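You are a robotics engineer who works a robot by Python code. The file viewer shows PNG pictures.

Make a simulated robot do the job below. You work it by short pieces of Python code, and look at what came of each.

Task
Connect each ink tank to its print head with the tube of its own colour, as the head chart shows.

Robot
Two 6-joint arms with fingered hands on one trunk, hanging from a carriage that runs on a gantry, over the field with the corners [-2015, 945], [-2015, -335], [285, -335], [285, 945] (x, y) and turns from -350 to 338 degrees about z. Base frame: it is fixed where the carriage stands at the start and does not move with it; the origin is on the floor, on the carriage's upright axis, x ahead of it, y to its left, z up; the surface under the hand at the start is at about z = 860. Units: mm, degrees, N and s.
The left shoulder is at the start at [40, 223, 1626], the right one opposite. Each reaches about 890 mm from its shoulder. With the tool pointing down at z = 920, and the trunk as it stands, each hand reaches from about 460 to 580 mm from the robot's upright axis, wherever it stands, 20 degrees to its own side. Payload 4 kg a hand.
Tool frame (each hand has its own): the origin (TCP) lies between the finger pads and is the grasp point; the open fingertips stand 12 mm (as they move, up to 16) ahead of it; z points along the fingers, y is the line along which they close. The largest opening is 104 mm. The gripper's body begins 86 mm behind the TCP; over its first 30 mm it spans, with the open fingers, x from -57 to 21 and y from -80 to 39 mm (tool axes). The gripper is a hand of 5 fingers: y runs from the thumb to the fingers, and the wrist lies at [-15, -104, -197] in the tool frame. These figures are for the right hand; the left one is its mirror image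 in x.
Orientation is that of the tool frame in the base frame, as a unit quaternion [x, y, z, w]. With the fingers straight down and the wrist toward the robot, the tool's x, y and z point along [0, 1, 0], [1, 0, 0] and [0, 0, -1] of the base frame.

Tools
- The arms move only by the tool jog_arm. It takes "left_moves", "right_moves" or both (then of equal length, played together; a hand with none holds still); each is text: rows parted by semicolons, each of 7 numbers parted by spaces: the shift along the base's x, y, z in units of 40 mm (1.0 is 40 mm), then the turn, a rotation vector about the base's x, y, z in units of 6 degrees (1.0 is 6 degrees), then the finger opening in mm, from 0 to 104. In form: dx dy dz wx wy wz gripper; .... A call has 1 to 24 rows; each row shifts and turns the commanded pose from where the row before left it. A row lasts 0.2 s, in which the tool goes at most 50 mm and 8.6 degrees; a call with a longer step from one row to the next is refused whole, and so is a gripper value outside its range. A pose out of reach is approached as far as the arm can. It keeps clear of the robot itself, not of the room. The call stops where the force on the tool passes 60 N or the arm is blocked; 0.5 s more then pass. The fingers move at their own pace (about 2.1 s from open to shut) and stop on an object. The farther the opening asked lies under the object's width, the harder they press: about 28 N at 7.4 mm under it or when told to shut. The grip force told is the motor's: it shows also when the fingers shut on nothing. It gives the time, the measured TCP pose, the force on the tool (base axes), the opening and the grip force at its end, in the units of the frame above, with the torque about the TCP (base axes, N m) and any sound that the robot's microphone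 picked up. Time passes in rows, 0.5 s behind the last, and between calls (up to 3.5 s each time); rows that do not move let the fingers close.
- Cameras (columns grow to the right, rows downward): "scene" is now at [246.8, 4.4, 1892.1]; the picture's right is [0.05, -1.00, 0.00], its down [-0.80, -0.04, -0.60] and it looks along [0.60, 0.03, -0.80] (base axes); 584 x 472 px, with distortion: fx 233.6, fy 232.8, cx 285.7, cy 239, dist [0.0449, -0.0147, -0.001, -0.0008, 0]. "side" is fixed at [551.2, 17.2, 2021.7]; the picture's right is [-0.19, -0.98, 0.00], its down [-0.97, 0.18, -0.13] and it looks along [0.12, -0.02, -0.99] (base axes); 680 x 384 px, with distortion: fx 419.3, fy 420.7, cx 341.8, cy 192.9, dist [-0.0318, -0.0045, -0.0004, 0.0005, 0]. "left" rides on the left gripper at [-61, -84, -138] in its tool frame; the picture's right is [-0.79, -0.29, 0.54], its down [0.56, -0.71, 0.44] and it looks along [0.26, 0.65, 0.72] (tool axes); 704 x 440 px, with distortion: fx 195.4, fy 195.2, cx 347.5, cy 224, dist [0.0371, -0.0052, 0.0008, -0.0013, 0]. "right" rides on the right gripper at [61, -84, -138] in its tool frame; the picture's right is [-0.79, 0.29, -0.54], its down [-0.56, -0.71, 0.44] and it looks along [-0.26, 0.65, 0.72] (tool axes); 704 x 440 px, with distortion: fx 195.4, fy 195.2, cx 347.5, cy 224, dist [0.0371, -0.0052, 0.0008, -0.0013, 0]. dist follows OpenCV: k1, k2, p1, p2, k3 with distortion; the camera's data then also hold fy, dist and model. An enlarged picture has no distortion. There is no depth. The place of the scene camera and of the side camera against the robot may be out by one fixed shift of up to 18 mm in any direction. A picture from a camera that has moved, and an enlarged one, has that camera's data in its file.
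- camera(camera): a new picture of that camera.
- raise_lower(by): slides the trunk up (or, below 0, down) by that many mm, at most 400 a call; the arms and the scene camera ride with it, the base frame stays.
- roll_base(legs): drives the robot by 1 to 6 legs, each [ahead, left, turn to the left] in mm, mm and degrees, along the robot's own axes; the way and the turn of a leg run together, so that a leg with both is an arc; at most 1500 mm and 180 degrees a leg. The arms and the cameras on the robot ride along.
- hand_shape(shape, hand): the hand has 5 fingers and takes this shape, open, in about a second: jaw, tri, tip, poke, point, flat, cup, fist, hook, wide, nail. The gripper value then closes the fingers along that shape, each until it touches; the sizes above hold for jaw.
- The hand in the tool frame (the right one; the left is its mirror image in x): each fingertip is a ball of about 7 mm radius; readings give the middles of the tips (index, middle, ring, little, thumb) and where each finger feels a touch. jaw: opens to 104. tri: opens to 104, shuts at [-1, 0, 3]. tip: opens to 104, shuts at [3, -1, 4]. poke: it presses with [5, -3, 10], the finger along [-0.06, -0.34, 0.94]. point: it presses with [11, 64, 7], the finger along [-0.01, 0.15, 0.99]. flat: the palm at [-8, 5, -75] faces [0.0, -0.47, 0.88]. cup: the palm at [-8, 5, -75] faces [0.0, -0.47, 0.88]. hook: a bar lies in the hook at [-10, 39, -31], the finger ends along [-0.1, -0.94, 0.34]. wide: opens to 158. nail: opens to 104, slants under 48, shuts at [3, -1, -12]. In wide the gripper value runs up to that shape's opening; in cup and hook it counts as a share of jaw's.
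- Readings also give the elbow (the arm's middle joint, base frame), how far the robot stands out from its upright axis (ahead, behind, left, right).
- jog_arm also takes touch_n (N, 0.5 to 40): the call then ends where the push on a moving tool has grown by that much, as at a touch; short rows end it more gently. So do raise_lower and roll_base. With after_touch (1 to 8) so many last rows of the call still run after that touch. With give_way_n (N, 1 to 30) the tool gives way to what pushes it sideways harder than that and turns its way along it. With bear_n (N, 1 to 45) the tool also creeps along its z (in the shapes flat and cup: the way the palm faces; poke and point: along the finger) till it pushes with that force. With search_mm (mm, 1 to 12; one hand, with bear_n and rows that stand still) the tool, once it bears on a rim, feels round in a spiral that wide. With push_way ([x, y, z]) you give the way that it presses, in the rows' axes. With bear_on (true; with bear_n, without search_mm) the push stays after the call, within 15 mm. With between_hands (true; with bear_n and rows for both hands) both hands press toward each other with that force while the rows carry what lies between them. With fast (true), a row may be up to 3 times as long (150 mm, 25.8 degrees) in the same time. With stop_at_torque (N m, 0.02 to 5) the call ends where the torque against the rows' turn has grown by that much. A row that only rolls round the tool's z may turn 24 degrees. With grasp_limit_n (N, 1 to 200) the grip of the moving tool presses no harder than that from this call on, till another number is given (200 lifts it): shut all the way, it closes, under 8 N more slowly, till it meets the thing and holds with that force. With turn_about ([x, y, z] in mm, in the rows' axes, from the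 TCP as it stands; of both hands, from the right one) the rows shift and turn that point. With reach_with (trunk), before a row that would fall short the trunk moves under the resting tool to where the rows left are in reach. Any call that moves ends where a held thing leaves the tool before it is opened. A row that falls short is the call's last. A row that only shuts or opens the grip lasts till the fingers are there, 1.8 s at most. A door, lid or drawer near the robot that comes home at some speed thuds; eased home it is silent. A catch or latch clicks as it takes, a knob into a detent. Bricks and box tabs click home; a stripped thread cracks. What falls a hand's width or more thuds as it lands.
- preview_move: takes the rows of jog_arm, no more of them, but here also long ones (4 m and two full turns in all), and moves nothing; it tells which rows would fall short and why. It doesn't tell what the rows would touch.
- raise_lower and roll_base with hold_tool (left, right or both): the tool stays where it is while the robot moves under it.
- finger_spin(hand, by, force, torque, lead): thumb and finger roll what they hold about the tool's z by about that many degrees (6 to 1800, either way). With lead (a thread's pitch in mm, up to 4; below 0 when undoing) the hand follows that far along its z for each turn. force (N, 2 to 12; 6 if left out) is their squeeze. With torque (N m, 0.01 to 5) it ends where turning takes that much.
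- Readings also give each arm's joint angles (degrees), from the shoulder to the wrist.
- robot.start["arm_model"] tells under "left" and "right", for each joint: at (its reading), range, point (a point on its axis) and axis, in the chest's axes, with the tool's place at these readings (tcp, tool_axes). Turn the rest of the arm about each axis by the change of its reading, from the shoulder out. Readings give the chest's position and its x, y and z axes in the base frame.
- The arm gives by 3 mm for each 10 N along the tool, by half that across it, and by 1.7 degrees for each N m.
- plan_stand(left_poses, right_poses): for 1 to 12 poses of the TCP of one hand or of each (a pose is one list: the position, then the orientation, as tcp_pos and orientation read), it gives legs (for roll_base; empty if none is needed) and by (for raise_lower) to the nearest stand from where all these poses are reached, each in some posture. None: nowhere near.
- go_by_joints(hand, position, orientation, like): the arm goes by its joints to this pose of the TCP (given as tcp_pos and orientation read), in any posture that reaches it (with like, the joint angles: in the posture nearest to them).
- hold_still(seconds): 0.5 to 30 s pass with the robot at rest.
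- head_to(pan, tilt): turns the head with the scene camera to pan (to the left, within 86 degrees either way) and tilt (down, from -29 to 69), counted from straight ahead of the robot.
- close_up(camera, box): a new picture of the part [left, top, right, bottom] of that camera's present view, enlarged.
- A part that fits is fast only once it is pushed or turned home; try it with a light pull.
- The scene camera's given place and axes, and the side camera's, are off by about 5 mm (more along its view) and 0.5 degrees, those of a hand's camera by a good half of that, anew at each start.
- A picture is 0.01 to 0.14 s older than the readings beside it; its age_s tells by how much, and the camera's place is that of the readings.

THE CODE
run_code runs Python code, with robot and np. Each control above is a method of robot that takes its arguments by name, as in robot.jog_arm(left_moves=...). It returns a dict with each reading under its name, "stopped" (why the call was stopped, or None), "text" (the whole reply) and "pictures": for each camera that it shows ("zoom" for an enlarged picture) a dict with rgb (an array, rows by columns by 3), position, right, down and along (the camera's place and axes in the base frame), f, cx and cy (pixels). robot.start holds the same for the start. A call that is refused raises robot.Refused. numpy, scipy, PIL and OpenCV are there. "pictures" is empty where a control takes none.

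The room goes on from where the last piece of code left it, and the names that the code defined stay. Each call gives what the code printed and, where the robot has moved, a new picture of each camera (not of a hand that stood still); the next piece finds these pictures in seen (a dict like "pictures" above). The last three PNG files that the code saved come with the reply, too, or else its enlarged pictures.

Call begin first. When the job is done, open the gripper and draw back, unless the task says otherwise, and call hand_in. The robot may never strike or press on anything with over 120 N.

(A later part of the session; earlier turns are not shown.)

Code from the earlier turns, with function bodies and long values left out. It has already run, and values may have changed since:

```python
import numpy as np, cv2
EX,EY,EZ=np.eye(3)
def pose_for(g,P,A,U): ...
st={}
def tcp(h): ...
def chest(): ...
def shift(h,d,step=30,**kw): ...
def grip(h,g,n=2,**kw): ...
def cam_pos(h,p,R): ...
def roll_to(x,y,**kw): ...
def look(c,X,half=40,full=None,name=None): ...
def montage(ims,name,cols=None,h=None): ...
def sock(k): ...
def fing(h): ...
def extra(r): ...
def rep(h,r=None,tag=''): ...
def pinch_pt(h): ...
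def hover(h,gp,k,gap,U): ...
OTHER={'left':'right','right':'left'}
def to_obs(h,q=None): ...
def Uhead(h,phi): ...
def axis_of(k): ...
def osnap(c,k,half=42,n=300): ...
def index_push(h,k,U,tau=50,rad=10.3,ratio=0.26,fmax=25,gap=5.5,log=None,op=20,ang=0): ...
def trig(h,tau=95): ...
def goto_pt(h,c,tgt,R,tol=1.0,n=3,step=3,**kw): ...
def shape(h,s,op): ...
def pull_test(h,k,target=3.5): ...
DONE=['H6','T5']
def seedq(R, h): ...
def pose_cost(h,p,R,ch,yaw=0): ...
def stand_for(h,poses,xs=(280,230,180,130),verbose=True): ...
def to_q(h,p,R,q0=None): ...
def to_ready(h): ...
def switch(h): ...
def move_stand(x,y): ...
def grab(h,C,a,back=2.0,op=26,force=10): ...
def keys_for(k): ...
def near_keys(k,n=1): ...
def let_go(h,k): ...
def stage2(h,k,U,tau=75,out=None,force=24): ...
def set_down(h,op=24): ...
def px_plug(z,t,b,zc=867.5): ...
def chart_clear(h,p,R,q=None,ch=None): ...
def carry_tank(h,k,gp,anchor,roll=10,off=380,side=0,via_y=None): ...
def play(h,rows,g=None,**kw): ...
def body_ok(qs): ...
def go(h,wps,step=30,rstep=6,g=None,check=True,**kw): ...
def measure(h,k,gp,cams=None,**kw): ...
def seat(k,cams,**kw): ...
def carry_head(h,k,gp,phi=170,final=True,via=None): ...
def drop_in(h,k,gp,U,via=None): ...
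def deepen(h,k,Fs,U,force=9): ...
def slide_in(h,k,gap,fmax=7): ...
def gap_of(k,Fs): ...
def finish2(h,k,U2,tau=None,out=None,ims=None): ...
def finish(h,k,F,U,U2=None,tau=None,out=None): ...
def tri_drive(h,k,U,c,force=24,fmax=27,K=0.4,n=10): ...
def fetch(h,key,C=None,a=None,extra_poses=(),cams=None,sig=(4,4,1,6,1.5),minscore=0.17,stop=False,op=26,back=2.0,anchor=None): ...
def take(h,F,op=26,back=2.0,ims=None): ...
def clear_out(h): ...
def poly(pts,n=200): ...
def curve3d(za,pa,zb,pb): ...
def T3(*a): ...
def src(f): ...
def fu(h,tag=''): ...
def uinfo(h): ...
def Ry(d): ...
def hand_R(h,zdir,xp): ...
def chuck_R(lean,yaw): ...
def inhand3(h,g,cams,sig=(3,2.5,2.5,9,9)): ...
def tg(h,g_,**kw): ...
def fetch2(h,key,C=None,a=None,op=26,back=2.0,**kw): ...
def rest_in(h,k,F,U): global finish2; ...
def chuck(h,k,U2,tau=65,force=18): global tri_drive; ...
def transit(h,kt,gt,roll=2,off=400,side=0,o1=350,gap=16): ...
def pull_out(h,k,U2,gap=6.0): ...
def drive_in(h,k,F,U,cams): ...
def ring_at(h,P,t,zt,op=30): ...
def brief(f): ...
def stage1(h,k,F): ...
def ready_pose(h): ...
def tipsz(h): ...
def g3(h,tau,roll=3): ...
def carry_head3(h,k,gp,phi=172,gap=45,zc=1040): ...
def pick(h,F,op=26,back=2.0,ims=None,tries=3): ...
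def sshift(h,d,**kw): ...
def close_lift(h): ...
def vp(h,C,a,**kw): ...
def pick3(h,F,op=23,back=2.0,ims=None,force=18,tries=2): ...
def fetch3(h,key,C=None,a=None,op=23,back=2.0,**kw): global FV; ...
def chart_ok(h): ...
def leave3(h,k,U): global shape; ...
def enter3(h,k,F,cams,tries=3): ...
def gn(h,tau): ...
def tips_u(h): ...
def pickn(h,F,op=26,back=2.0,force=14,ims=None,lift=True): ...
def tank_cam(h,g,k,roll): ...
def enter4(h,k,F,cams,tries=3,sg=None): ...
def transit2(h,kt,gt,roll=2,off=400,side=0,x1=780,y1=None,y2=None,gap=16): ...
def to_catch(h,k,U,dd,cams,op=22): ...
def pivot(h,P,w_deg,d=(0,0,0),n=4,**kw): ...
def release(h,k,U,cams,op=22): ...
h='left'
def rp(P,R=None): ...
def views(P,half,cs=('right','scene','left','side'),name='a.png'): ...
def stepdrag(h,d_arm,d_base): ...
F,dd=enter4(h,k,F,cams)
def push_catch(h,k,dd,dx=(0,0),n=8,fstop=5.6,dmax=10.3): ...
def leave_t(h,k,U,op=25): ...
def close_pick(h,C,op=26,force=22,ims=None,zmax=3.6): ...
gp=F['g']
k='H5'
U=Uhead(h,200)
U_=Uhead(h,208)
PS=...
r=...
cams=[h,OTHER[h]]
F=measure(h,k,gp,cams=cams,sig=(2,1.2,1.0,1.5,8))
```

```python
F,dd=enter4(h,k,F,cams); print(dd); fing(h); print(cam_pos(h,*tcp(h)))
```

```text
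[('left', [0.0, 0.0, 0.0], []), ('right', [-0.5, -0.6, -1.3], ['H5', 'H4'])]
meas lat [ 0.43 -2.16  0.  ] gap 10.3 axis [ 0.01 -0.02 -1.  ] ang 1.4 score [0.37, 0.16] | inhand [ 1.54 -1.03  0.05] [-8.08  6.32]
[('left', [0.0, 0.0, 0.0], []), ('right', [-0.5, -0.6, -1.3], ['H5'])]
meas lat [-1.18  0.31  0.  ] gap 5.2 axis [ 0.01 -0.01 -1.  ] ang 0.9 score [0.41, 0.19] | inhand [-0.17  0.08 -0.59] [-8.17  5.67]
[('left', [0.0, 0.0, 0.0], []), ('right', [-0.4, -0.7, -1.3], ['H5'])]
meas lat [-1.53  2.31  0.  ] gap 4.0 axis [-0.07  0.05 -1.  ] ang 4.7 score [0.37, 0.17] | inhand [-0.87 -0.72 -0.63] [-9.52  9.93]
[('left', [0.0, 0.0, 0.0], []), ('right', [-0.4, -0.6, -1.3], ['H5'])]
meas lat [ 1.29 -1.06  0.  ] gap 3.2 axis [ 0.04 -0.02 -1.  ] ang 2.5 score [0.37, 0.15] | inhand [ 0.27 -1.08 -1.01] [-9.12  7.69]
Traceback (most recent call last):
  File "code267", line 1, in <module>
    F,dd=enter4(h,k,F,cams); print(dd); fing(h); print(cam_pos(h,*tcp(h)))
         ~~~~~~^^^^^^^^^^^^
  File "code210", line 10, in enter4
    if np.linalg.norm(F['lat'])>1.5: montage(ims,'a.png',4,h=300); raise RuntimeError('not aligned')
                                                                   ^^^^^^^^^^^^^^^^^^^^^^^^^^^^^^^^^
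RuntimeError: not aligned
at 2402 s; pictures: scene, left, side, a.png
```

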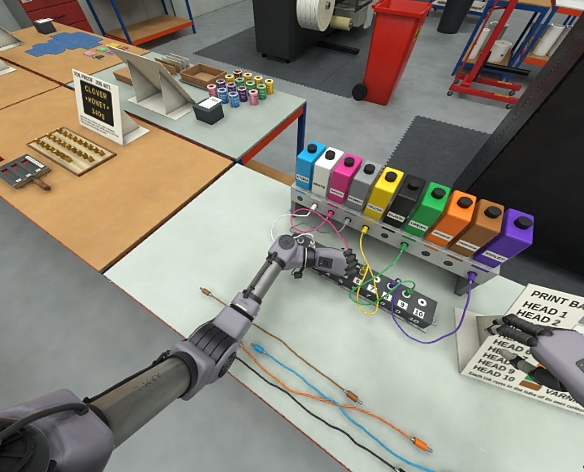

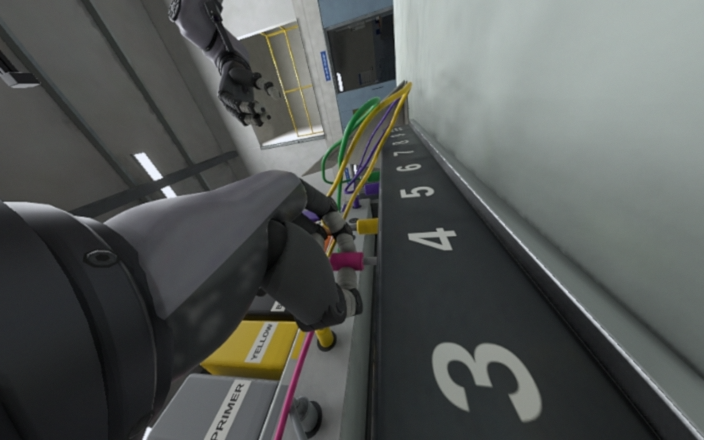

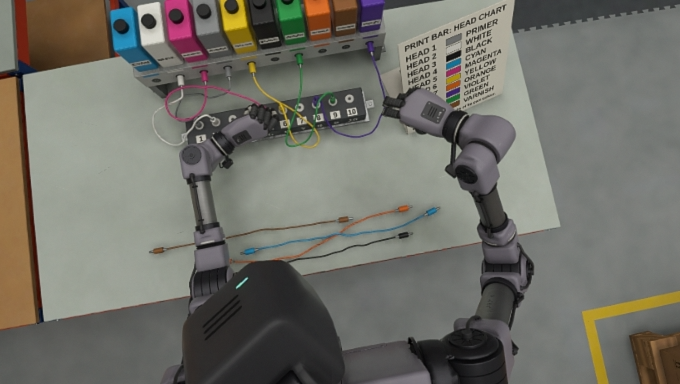

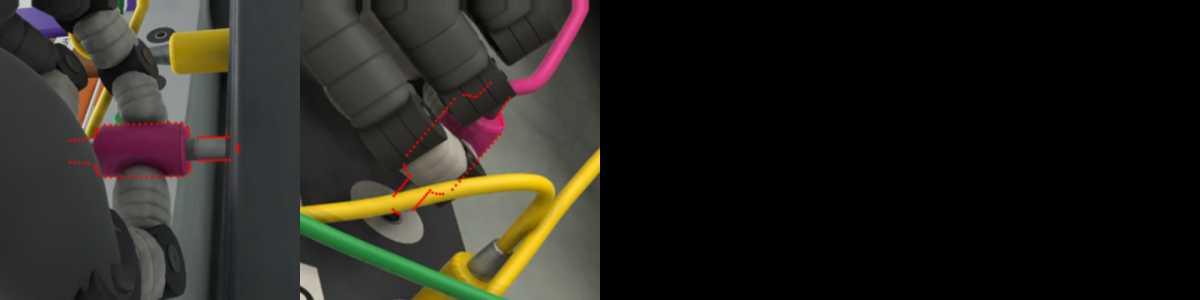

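```python
print(tcp('right')[0],cam_pos('right',*tcp('right')))
shift('right',[-40,0,-70],step=15); rep('right')
F=measure(h,k,gp,cams=cams,sig=(1.5,1.0,0.8,1.2,2.5)); montage(F['ims'],'a.png',2,h=420)
```

```text
[ 804.3 -147.8 1122.9] [ 662.32 -212.43 1196.97]
 R t 2403.9 tcp [764.0, -147.9, 1052.0] F [-1.0, 1.0, 0.0] w 28.9 gf 0.0 q [  0  35 129  66 -61 -32]  
[('left', [0.0, 0.0, 0.0], []), ('right', [1.2, -1.4, -1.1], ['H4', 'H3'])]
meas lat [ 1.29 -0.86  0.  ] gap 3.3 axis [ 0.03 -0.01 -1.  ] ang 2.0 score [0.39, 0.16] | inhand [ 0.3  -0.99 -1.1 ] [-9.45  8.23]
at 2404 s; pictures: scene, right, side, a.png
```

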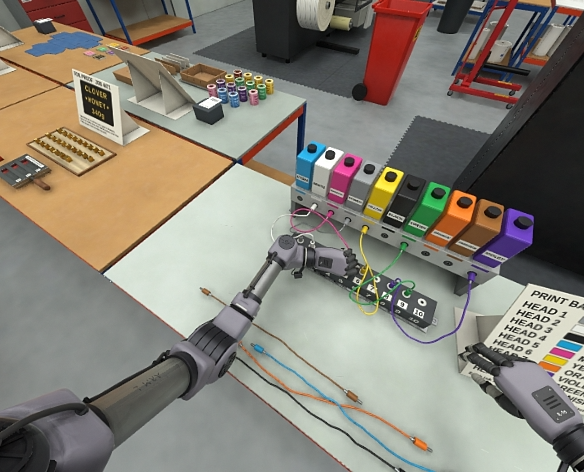

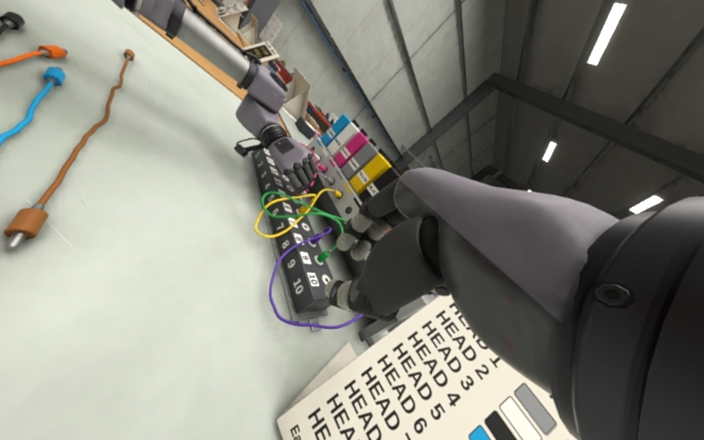

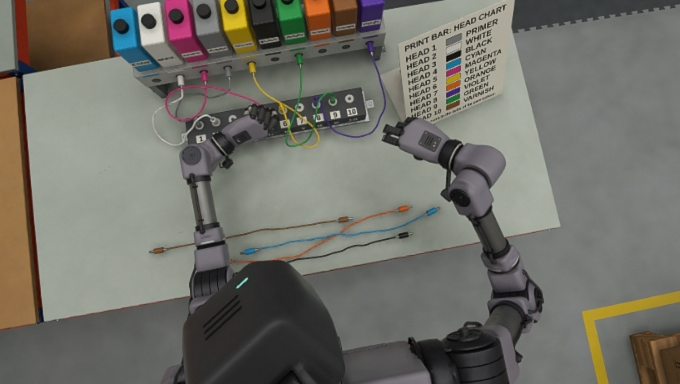

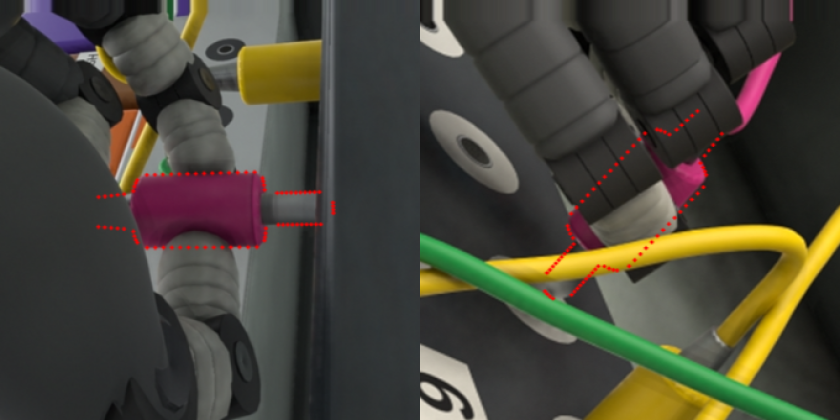

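```python
shift('right',[40,0,70],step=15)
p0=tcp(h)[0]; shift(h,-F['lat']+[0,0,0.5],step=1); print(tcp(h)[0]-p0)
F=measure(h,k,F['g'],cams=cams,sig=(1.5,1.0,0.8,1.2,2.0)); ims=list(F['ims'])
p0=tcp(h)[0]; g0=F['gap']
r=shift(h,-EZ*(g0+4.5),step=0.8,touch_n=1.8); d=(p0-tcp(h)[0])[2]-g0; rep(h,tag='entry %.1f'%d)
F=measure(h,k,F['g'],cams=cams,sig=(1.5,1.0,0.8,1.2,3.0)); ims+=F['ims']; montage(ims,'a.png',4,h=320)
```

```text
[-1.1  0.6  0.8]
[('left', [0.0, 0.0, 0.0], []), ('right', [0.0, -0.9, -1.2], ['H5'])]
meas lat [ 1.24 -0.88  0.  ] gap 2.9 axis [ 0.06 -0.03 -1.  ] ang 4.1 score [0.35, 0.13] | inhand [ 1.62 -1.3  -0.88] [-8.67  6.12]
entry 4.0 L t 2408.1 tcp [944.0, 151.5, 938.8] F [-0.1, -0.6, -0.3] w 6.1 gf 9.7 q [  26    3   68   88  -62 -145]  
[('left', [0.0, 0.0, 0.0], []), ('right', [0.1, -1.0, -1.3], ['H5'])]
meas lat [-0.55 -1.8   0.  ] gap -1.1 axis [ 0.03 -0.03 -1.  ] ang 2.3 score [0.19, 0.19] | inhand [-1.11  0.55 -0.7 ] [-8.04  8.06]
at 2408 s; pictures: scene, right, left, side, a.png
```

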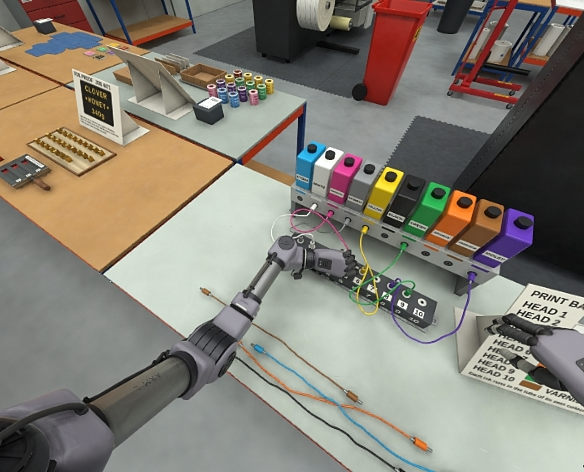

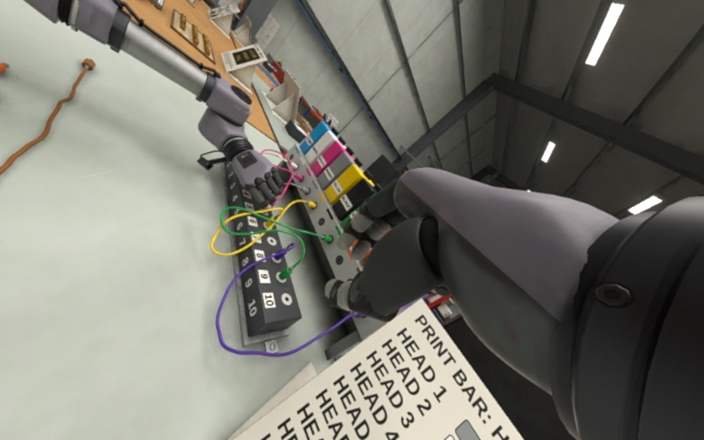

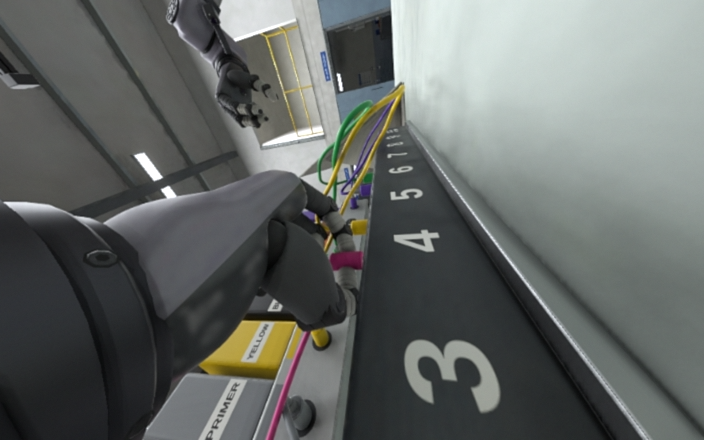

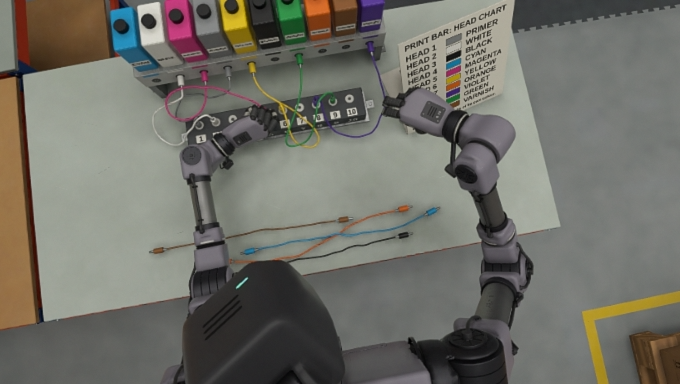

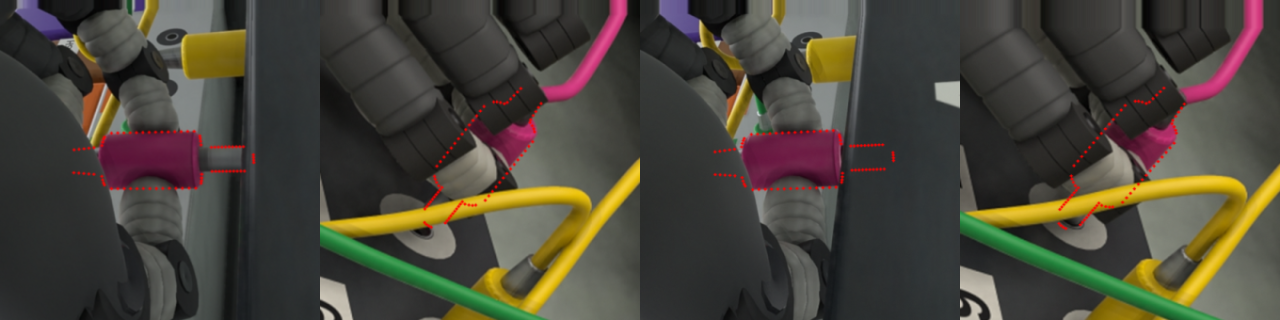

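```python
tg(h,0,grasp_limit_n=15)
d=push_catch(h,k,2.5,n=9); fing(h)
montage([osnap(h,k),osnap('right',k)],'a.png',2,h=400)
```

```text
d 2.5 [942.7 153.2 938.9] [-0.1, 0.5, 1.2] [11.  6.  0.] 6.9 5.2
  d 4.5 [944.3 150.7 936.9] [0.2, -1.3, 3.7] [9. 6. 0.] 14.6 5.6
  d 4.6 [944.2 150.9 936.8] [0.2, -0.8, 3.6] [-3. 17.  0.] 14.9 5.3
  d 7.1 [943.3 150.7 934.3] [-1.0, -1.2, 2.1] [ 24. -14.   0.] 15.1 5.2
  d 8.8 [943.8 151.7 932.6] [-1.3, -0.5, 2.3] [ 18. -12.   0.] 14.7 5.2
  d 8.9 [943.2 151.9 932.5] [0.1, -1.8, 3.6] [-1. 37.  0.] 14.7 5.2
  d 9.4 [943.6 152.2 932. ] [-1.6, -1.1, 5.0] [-23.   6.   0.] 14.9 5.2
  d 9.1 [943.1 151.6 932.3] [-0.4, -1.5, 6.4] [-16.  40.   0.] 15.3 5.2
  w 5.2 gf 15.3 idx [-6.8, 6.8, -12.0] thumb [2.1, -12.6, -13.3] touch [[-5.4, 3.7, -12.2], [1.8, -9.7, -13.3]] []
at 2415 s; pictures: scene, left, side, a.png
```

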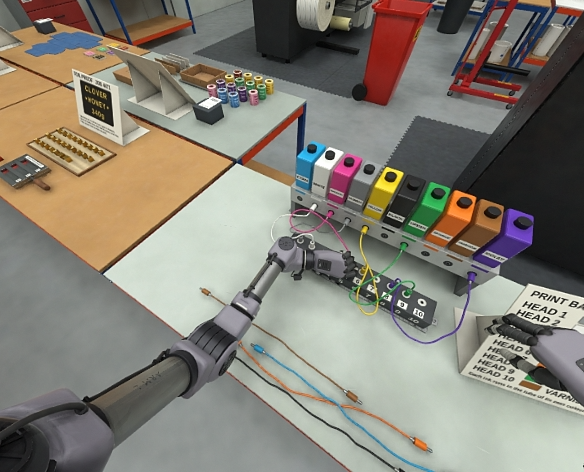

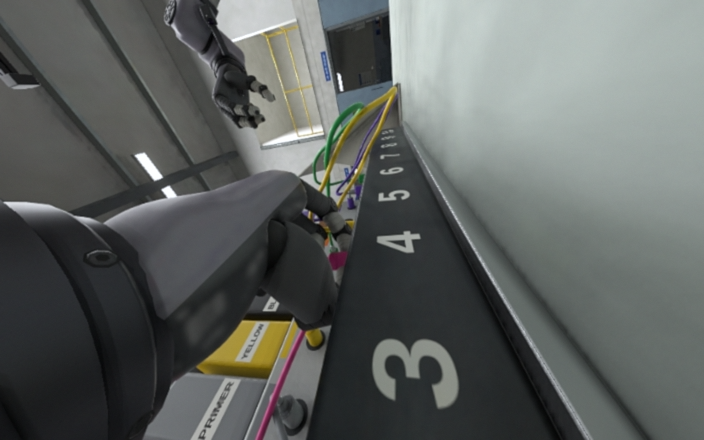

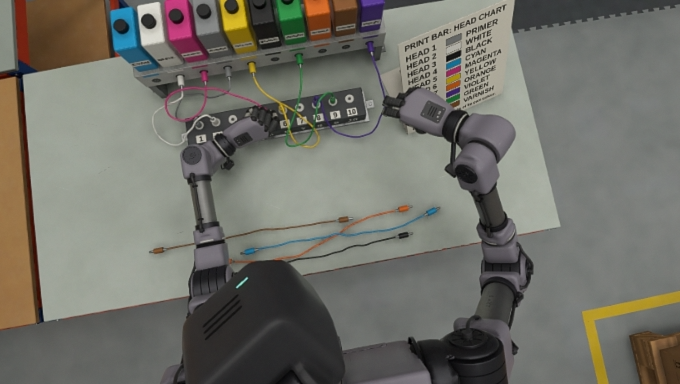

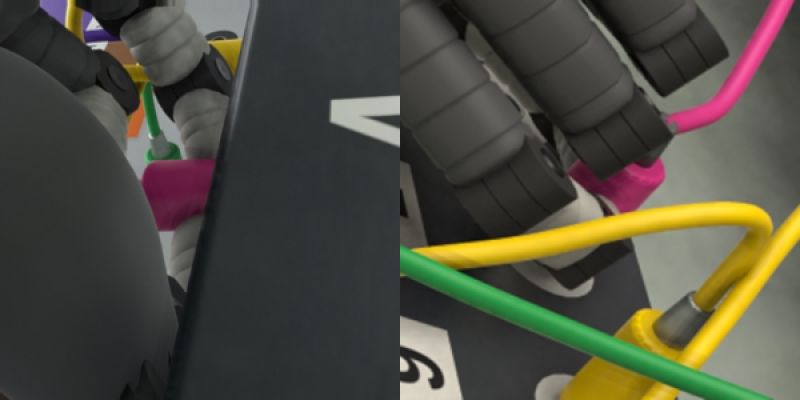

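```python
Fs=release(h,k,U,cams,op=21)
```

```text
open L t 2418.3 tcp [942.8, 151.7, 932.6] F [0.4, -0.4, -0.6] w 22.6 gf 0.0 q [  27    3   66   89  -62 -147]  
 L t 2419.8 tcp [938.4, 152.9, 942.7] F [0.4, -0.1, -0.3] w 22.2 gf 0.1 q [  25    3   70   87  -62 -143]  
 L t 2421.4 tcp [921.5, 158.4, 954.3] F [0.3, -0.1, -1.0] w 22.2 gf 0.0 q [  21    4   78   86  -62 -139]  
H5 shoulder gap 6.0 lat [-1.36 -1.2   0.  ] axis [ 0.   -0.01 -1.  ] [0.45, 0.38]
at 2421 s; pictures: scene, left, side, a.png
```

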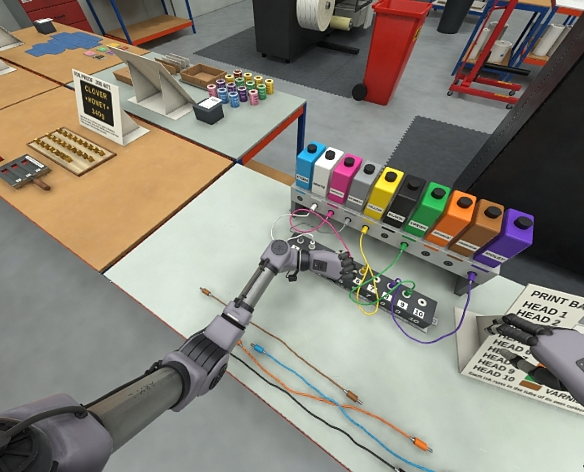

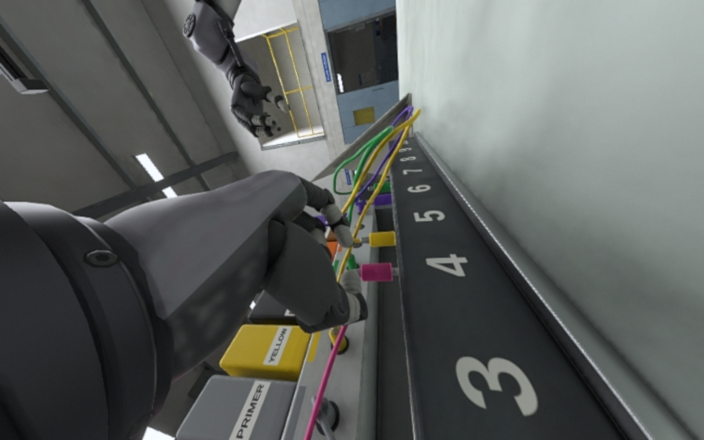

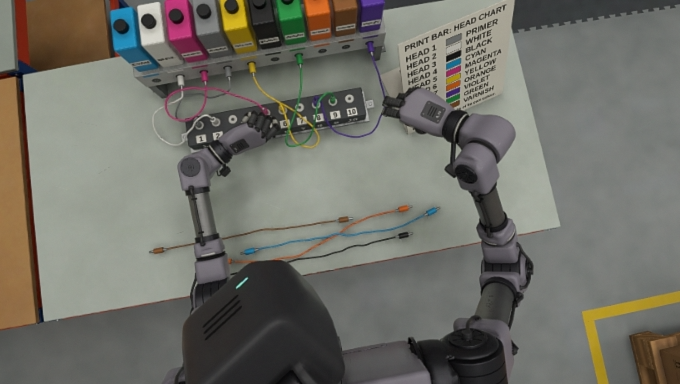

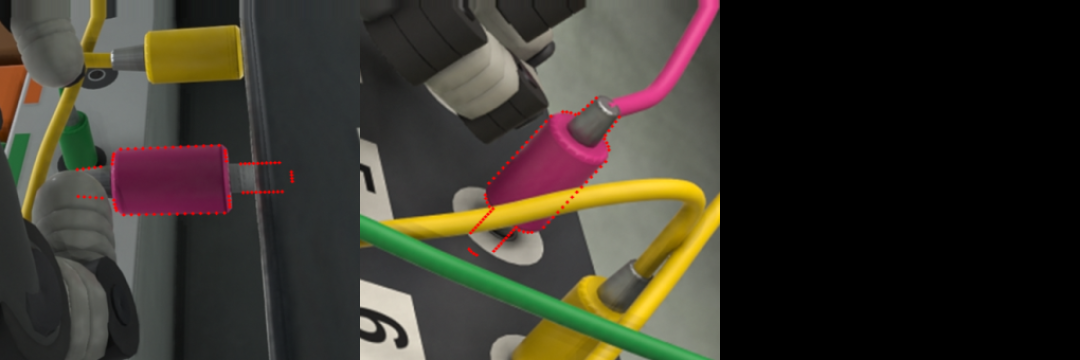

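```python
def tri_over(h,k,U2,tau=70,op=21,zup=90,stand=True):
    S=sock(k); g_=trig(h,tau); p,R=tcp(h)
    C=pinch_pt(h); shift(h,[-10,0,max(0,S[2]+zup+10-C[2])],step=8)
    if stand:
        x,y=stand_for(h,[pose_for(g_,S+[0,0,24],-EZ,U2),pose_for(g_,S+[0,0,zup],-EZ,U2)],xs=(280,))
        cp,_=chest()
        if abs(y-cp[1])>25 or abs(x-cp[0])>25:
            roll_to(x,y,hold_tool=h)
    go(h,[pose_for(g_,S+[0,0,zup]+U2*5,-EZ,U2)],step=10,rstep=4)
    shape(h,'tri',op); rep(h,tag='over'); fing(h)
    return g_
def tri_down(h,k,U2,g_,z=24.0,tn=4.5):
    S=sock(k); p,R=pose_for(g_,S+[0,0,48],-EZ,U2)
    r=go(h,[(p,R)],step=5,touch_n=tn); rep(h,tag='48')
    if r['stopped']: return None
    e,s_=goto_pt(h,g_[0],S+[0,0,z],R,touch_n=tn); rep(h,tag='at grip'); print('  e',e,s_)
    return e
U2=Uhead(h,172)
g_=tri_over(h,k,U2)
e=tri_down(h,k,U2,g_)
montage([osnap(h,k),osnap(OTHER[h],k),osnap('scene',k)],'a.png',3,h=400)
```

```text
stand 0.8 280 -62 [[37, 5, 72, 39, -86, -85], [40, 5, 80, 39, -94, -79]]
rolled [280.4, -58.9, 1344.7] [279.4, -58.7, 0.1] None []
over L t 2433.5 tcp [926.4, 156.6, 1008.5] F [0.1, -0.4, 0.7] w 19.9 gf 0.0 q [ 39   5  81  39 -95 -79]  
  w 19.9 gf 0.0 idx [-6.8, 16.6, 3.6] thumb [-0.1, -18.1, 3.2] touch None 
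48 L t 2435.6 tcp [930.4, 158.4, 963.6] F [0.4, -0.5, -0.6] w 19.8 gf 0.0 q [ 38   5  75  38 -89 -83]  
at grip L t 2439.0 tcp [928.5, 160.2, 941.0] F [1.0, -0.3, 0.6] w 20.3 gf 0.1 q [ 38   5  72  38 -87 -86]  
  e [-2.39  2.24 -0.51] None
at 2439 s; pictures: scene, right, left, side, a.png
```

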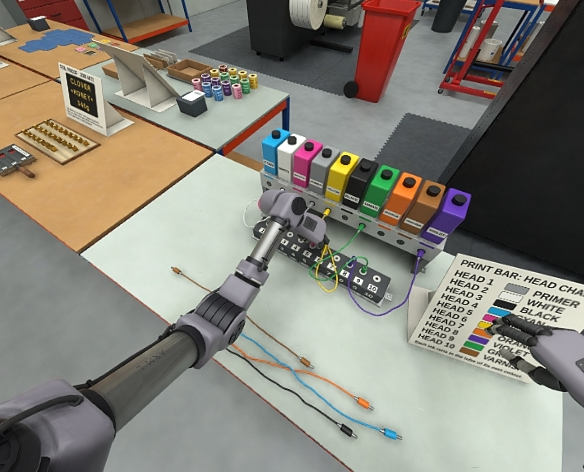

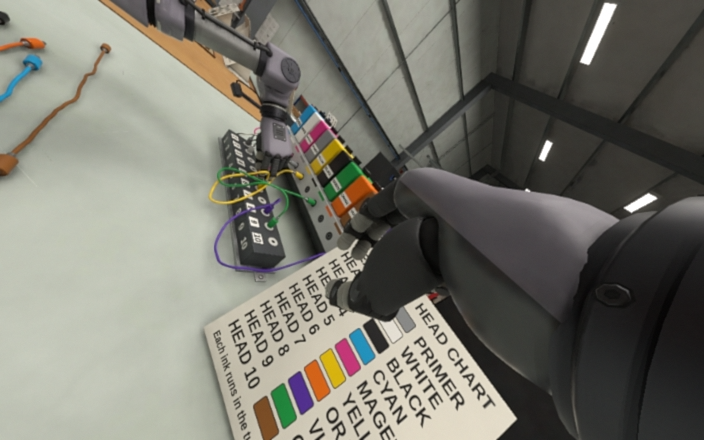

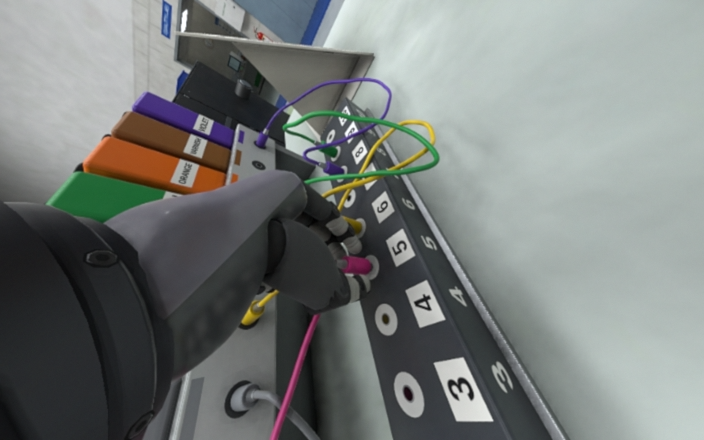

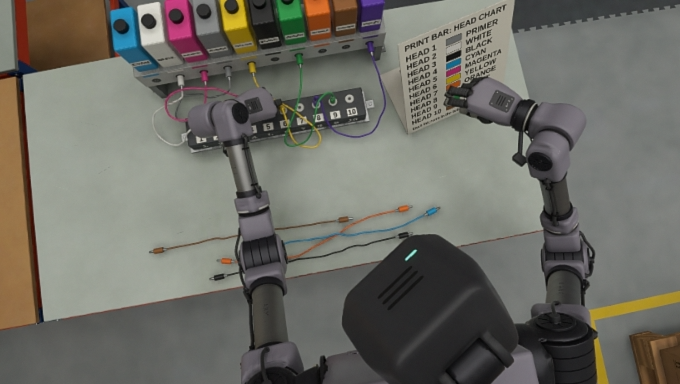

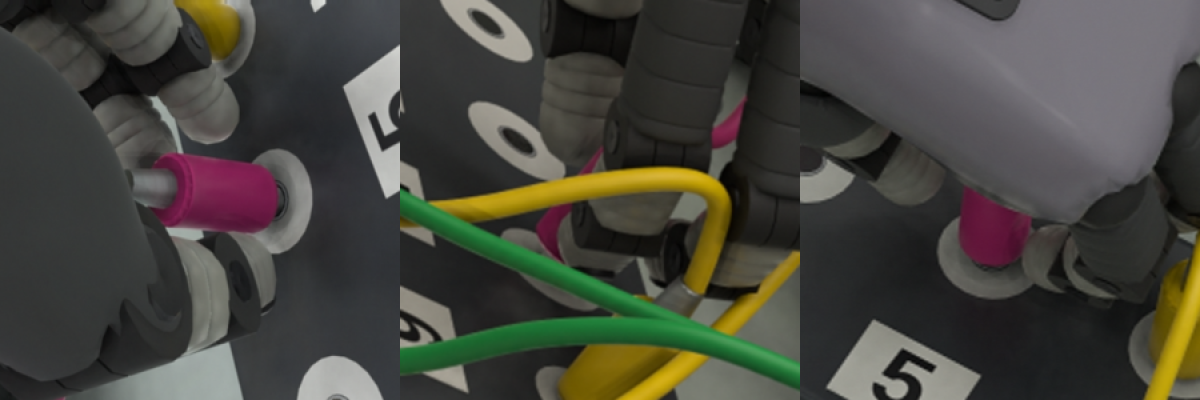

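```python
def trim(h,c,tgt,n=3,tol=1.1):
    for i in range(n):
        p,R=tcp(h); e=p+R@c-tgt
        if np.linalg.norm(e)<tol: break
        shift(h,-0.75*e,step=1.5)
    p,R=tcp(h); e=p+R@c-tgt; print('  trim',e.round(1),st[h+'_force']); return e
e=trim(h,g_[0],sock(k)+[0,0,24])
assert np.linalg.norm(e)<2.5
ok=tri_drive(h,k,U2,g_[0]); print('snap',ok)
if ok: pull_test(h,k); DONE.append(k)
rep(h); fing(h)
montage([osnap(h,k),osnap(OTHER[h],k),osnap('scene',k)],'a.png',3,h=400)
```

```text
trim [ 0.4 -0.1 -0.4] [-0.9, 0.2, 0.5]
  push fa 11.5 fu 5.8 ft -0.8 | back 21.7 u -2.2 t -1.3 | Mu 43 Mt -90 | th [0.7, -11.8, 2.8] touch xx--x gf 24  
  push fa 9.4 fu 3.7 ft -1.0 | back 18.4 u -0.2 t -1.1 | Mu 15 Mt 26 | th [0.7, -11.8, 2.8] touch xx--x gf 24 ['heard: snap'] 
snap True
  pull fa 0.7 ;  pull fa -0.3 ;  pull fa 0.5 ;  pull fa -2.4 ;  pull fa -3.1 ;
 L t 2448.3 tcp [930.3, 157.4, 939.5] F [0.7, -2.8, -3.1] w 0.8 gf 24.1 q [ 38   4  71  38 -86 -85]  
  w 0.8 gf 24.1 idx [-5.5, 9.0, 5.0] thumb [-0.2, -11.4, 2.5] touch [[-4.2, 6.5, 5.4], [0.3, -7.2, 3.2]] [[7.0, 4.1, 3.4]]
at 2448 s; pictures: scene, left, side, a.png
```

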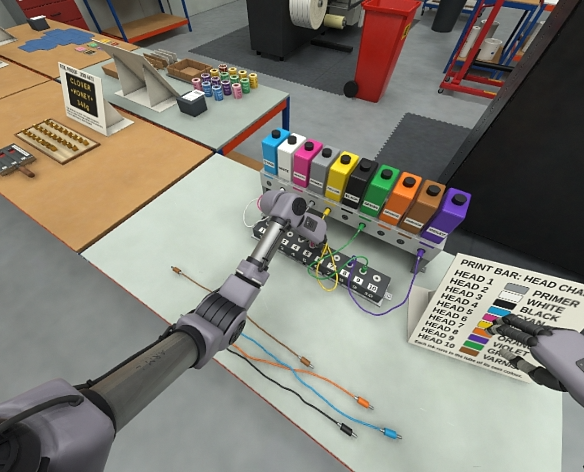

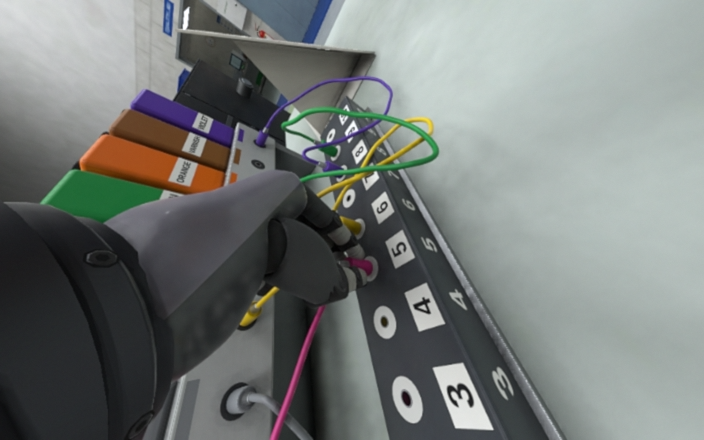

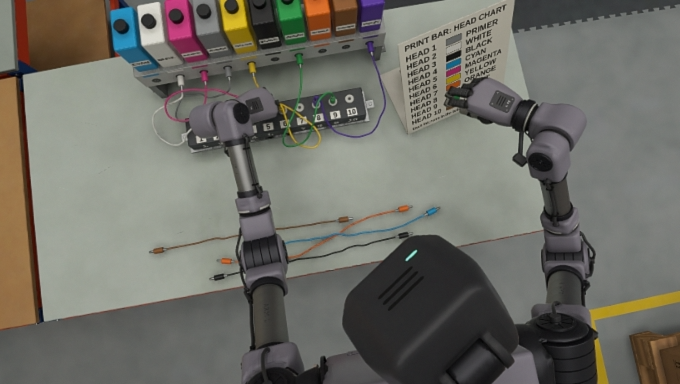

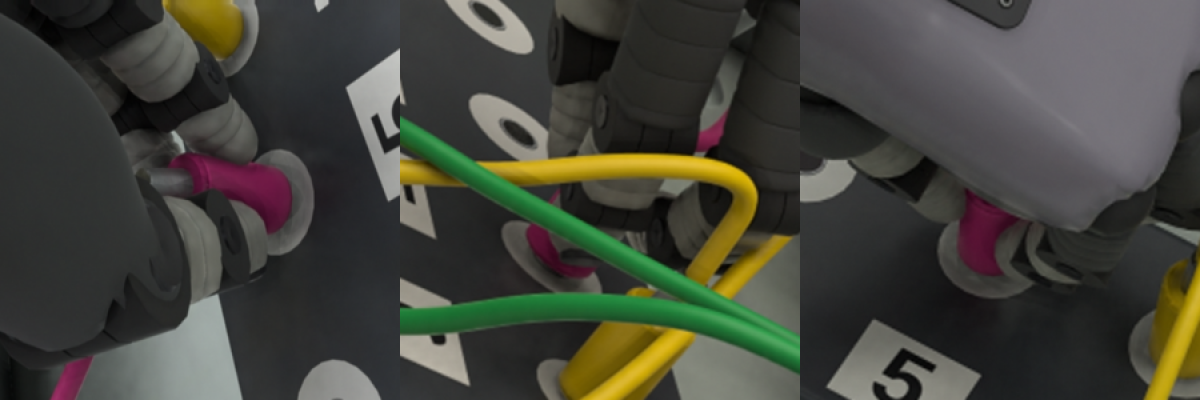

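```python
def leave_h(h,k,U2,op=21):
    grip(h,op,3); rep(h,tag='open')
    for d,stp in (([0,0,30],4),([0,0,35],7),(U2*10+[0,0,40],10)):
        r=shift(h,d,step=stp,touch_n=3.5); rep(h)
        if r['stopped']: print('STOPPED'); break
        if d[2]==30: Fs=seat(k,[h,OTHER[h]]); montage(Fs['ims'],'a.png',3,h=360)
    return r['stopped']
s_=leave_h(h,k,U2)
if not s_: clear_out(h)
z1=look('side',[930,130,930],290,name='b.png'); z2=look('side',[600,100,865],330,name='c.png'); print(DONE)
```

```text
open L t 2450.0 tcp [930.6, 158.6, 942.4] F [0.5, -0.1, 0.5] w 23.6 gf 0.0 q [ 38   4  72  38 -86 -85]  
 L t 2452.0 tcp [932.1, 159.0, 974.1] F [1.4, 0.8, 0.2] w 23.4 gf 0.0 q [ 39   5  76  38 -90 -82]  
H5 shoulder gap 2.0 lat [-0.34  0.02  0.  ] axis [ 0.01  0.01 -1.  ] [0.43, 0.25]
 L t 2453.9 tcp [931.3, 158.5, 1007.6] F [0.6, 0.6, 0.5] w 23.4 gf 0.0 q [ 40   5  79  39 -94 -79]  
 L t 2456.0 tcp [920.5, 155.5, 1047.8] F [-0.1, 0.9, 0.2] w 23.4 gf 0.0 q [  41    5   86   39 -100  -75]  
obs L t 2460.8 tcp [790.8, 174.6, 1085.9] F [0.8, 0.6, -0.9] w 23.4 gf 0.0 q [ 14  23 126  43 -89  50]  
['H6', 'T5', 'H8', 'T10', 'H9', 'T7', 'T4', 'H1', 'T2', 'H2', 'T3', 'H5']
at 2461 s; pictures: scene, left, side, a.png, b.png, c.png
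```

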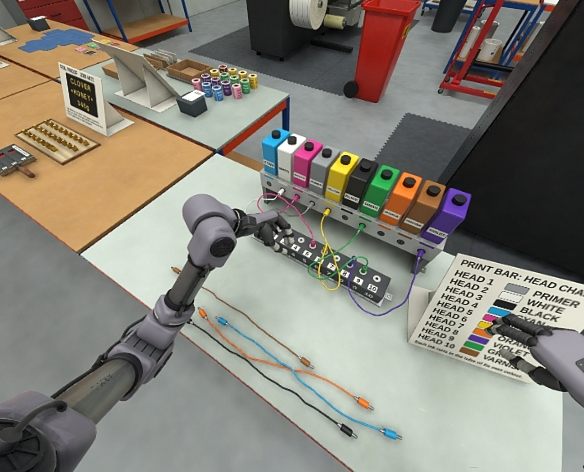

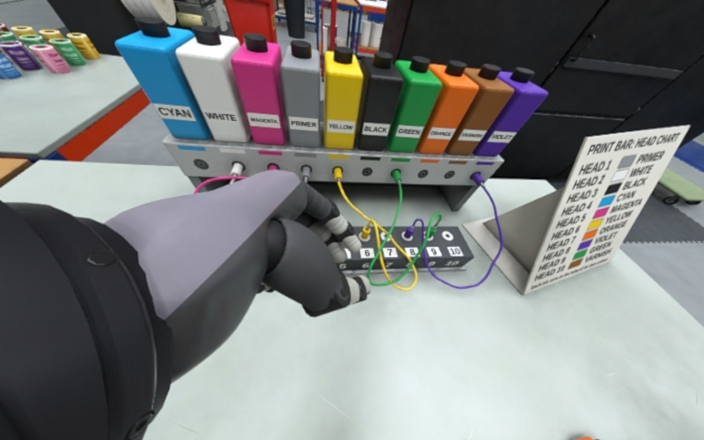

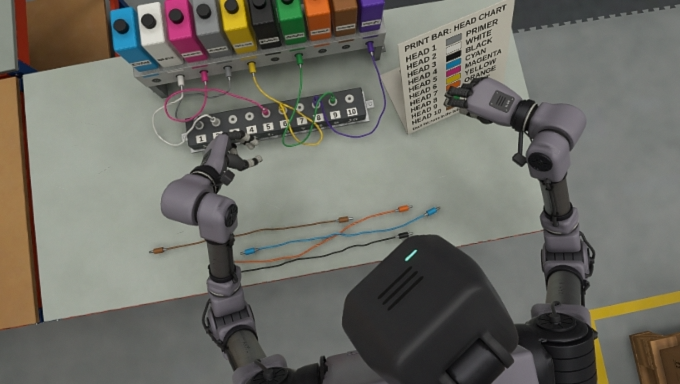

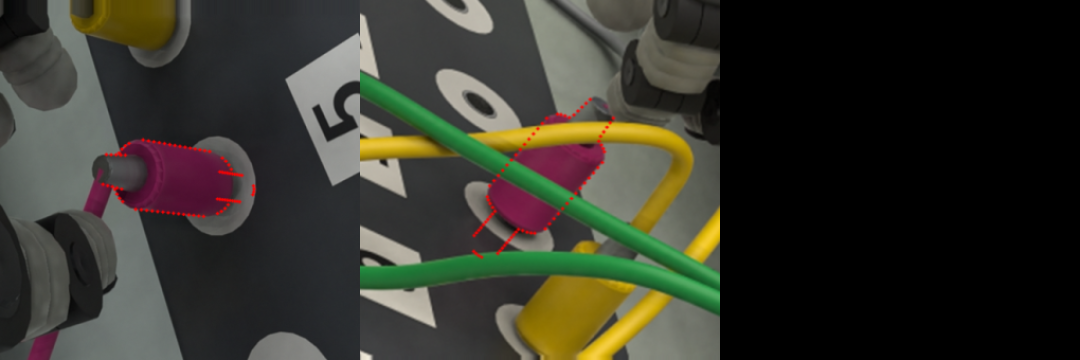

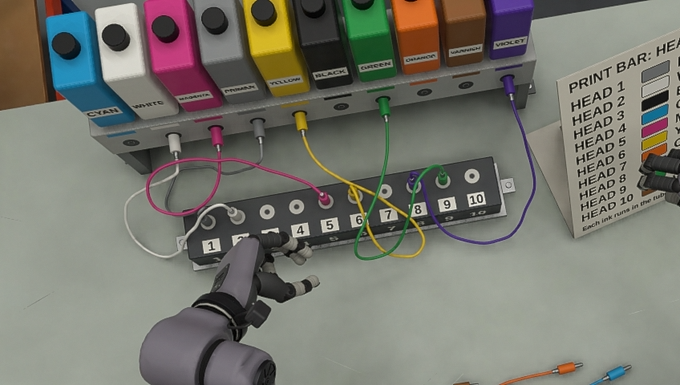

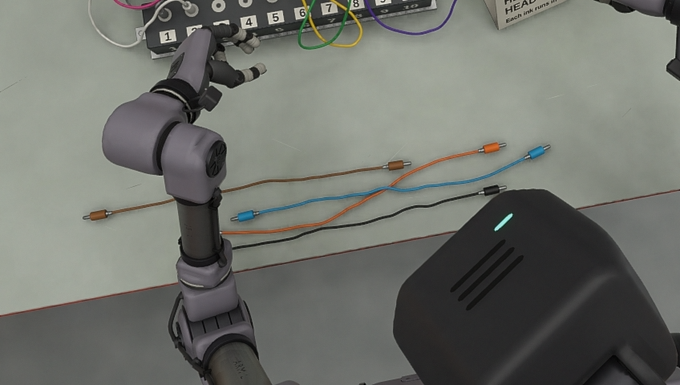

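```python
to_obs('left')
ims=[]
for kk in ('H5','H6','H2'):
    Fs=seat(kk,['left','right','scene']); ims+=Fs['ims']
montage(ims,'a.png',3,h=300)
```

```text
obs L t 2464.5 tcp [802.2, 170.1, 1118.2] F [0.2, 0.3, -0.1] w 23.4 gf 0.1 q [ 14  33 126  66 -71 -27]  
H5 shoulder gap 2.1 lat [0.47 0.06 0.  ] axis [ 0.04  0.01 -1.  ] [0.39, 0.24, 0.44]
H6 shoulder gap 0.4 lat [-0.07 -0.19  0.  ] axis [ 0.02 -0.   -1.  ] [0.44, 0.39, 0.52]
H2 shoulder gap 0.0 lat [0.33 0.08 0.  ] axis [-0.   -0.01 -1.  ] [0.24, 0.33, 0.03]
at 2464 s; pictures: scene, left, side, a.png
```

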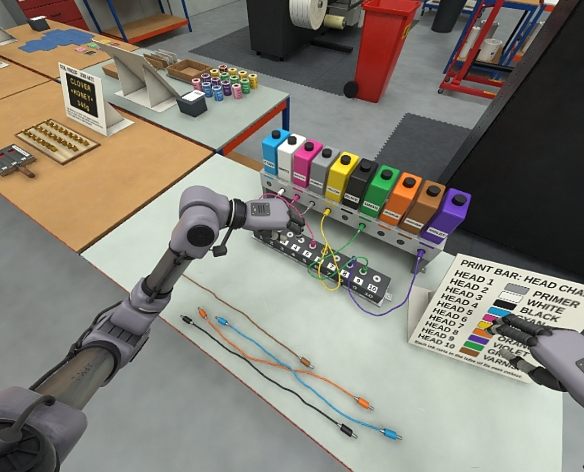

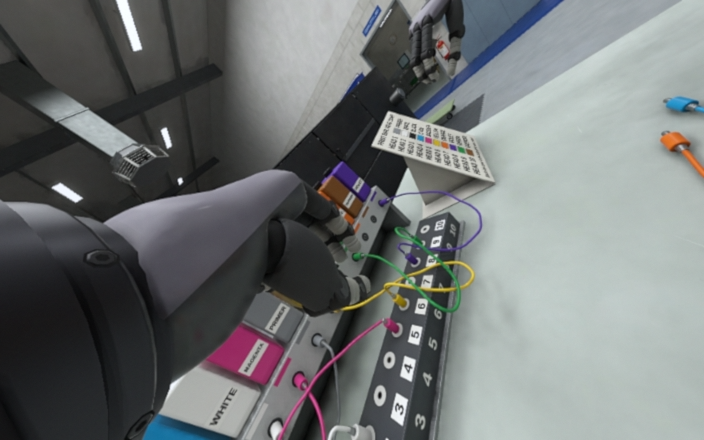

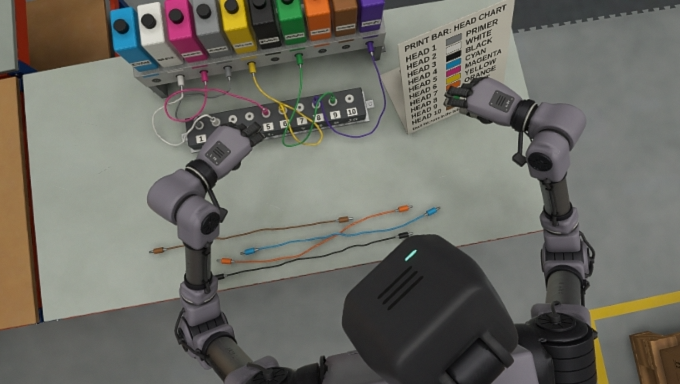

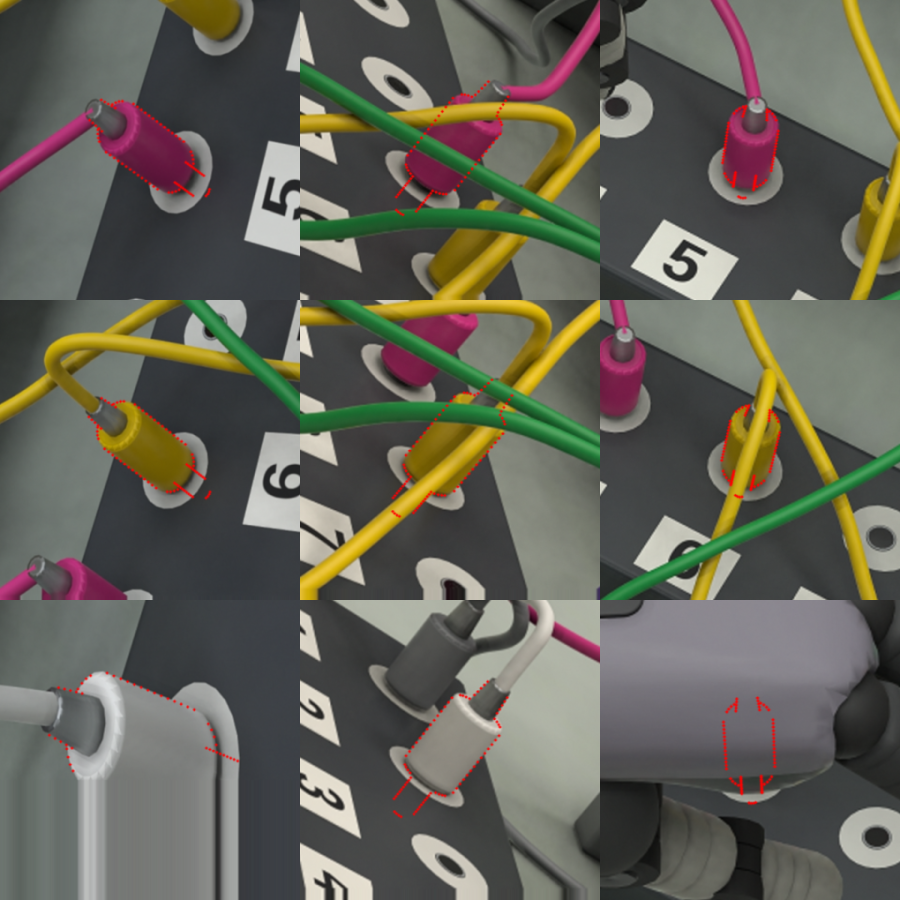

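```python
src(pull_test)
k='H5'; to_ready(h)
S=sock(k); go(h,[pose_for(g_,[880,S[1],1060],-EZ,U2),pose_for(g_,S+[0,0,90],-EZ,U2)],step=15,rstep=5,g=21); fing(h)
e=tri_down(h,k,U2,g_,z=21.0); e=trim(h,g_[0],S+[0,0,21])
assert np.linalg.norm(e)<2.5
tg(h,0,grasp_limit_n=8); tg(h,0,grasp_limit_n=24); fing(h)
def pushlog(h,k,dz,n,fmax=18,fmin=-6):
    A=axis_of(k)
    for i in range(n):
        r=shift(h,A*dz,step=1.0); p,R=tcp(h); f=-np.array(st[h+'_force'])@A
        print('  pos %.1f f %.1f'%(-(p+R@g_[0]-sock(k))@A,f),extra(r))
        if f>fmax or f<fmin: break
pushlog(h,k,1.5,7,fmax=16)
Fs=seat(k,[h,OTHER[h]]); montage(Fs['ims'],'a.png',3,h=360)
```

```text
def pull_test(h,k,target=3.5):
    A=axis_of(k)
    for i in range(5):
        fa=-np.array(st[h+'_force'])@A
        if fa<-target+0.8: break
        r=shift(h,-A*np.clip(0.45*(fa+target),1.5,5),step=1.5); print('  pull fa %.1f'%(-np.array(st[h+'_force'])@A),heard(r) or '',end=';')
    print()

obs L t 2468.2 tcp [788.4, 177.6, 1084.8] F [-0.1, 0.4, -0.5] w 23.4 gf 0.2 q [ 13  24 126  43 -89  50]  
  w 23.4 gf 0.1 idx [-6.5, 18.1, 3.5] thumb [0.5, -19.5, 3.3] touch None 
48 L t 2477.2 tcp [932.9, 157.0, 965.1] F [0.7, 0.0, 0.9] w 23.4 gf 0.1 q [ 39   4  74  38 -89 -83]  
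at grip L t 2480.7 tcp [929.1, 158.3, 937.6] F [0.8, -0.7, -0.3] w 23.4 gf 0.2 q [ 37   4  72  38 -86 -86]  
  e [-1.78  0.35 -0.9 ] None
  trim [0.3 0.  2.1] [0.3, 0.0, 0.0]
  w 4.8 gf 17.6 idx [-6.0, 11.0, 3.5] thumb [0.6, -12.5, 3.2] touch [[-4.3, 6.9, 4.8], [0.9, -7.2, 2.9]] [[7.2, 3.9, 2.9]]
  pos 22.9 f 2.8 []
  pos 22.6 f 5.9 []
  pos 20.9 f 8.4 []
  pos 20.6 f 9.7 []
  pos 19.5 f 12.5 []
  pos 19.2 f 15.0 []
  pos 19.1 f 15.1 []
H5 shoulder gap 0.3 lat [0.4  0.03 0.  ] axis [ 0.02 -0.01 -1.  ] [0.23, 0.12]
at 2490 s; pictures: scene, left, side, a.png
```

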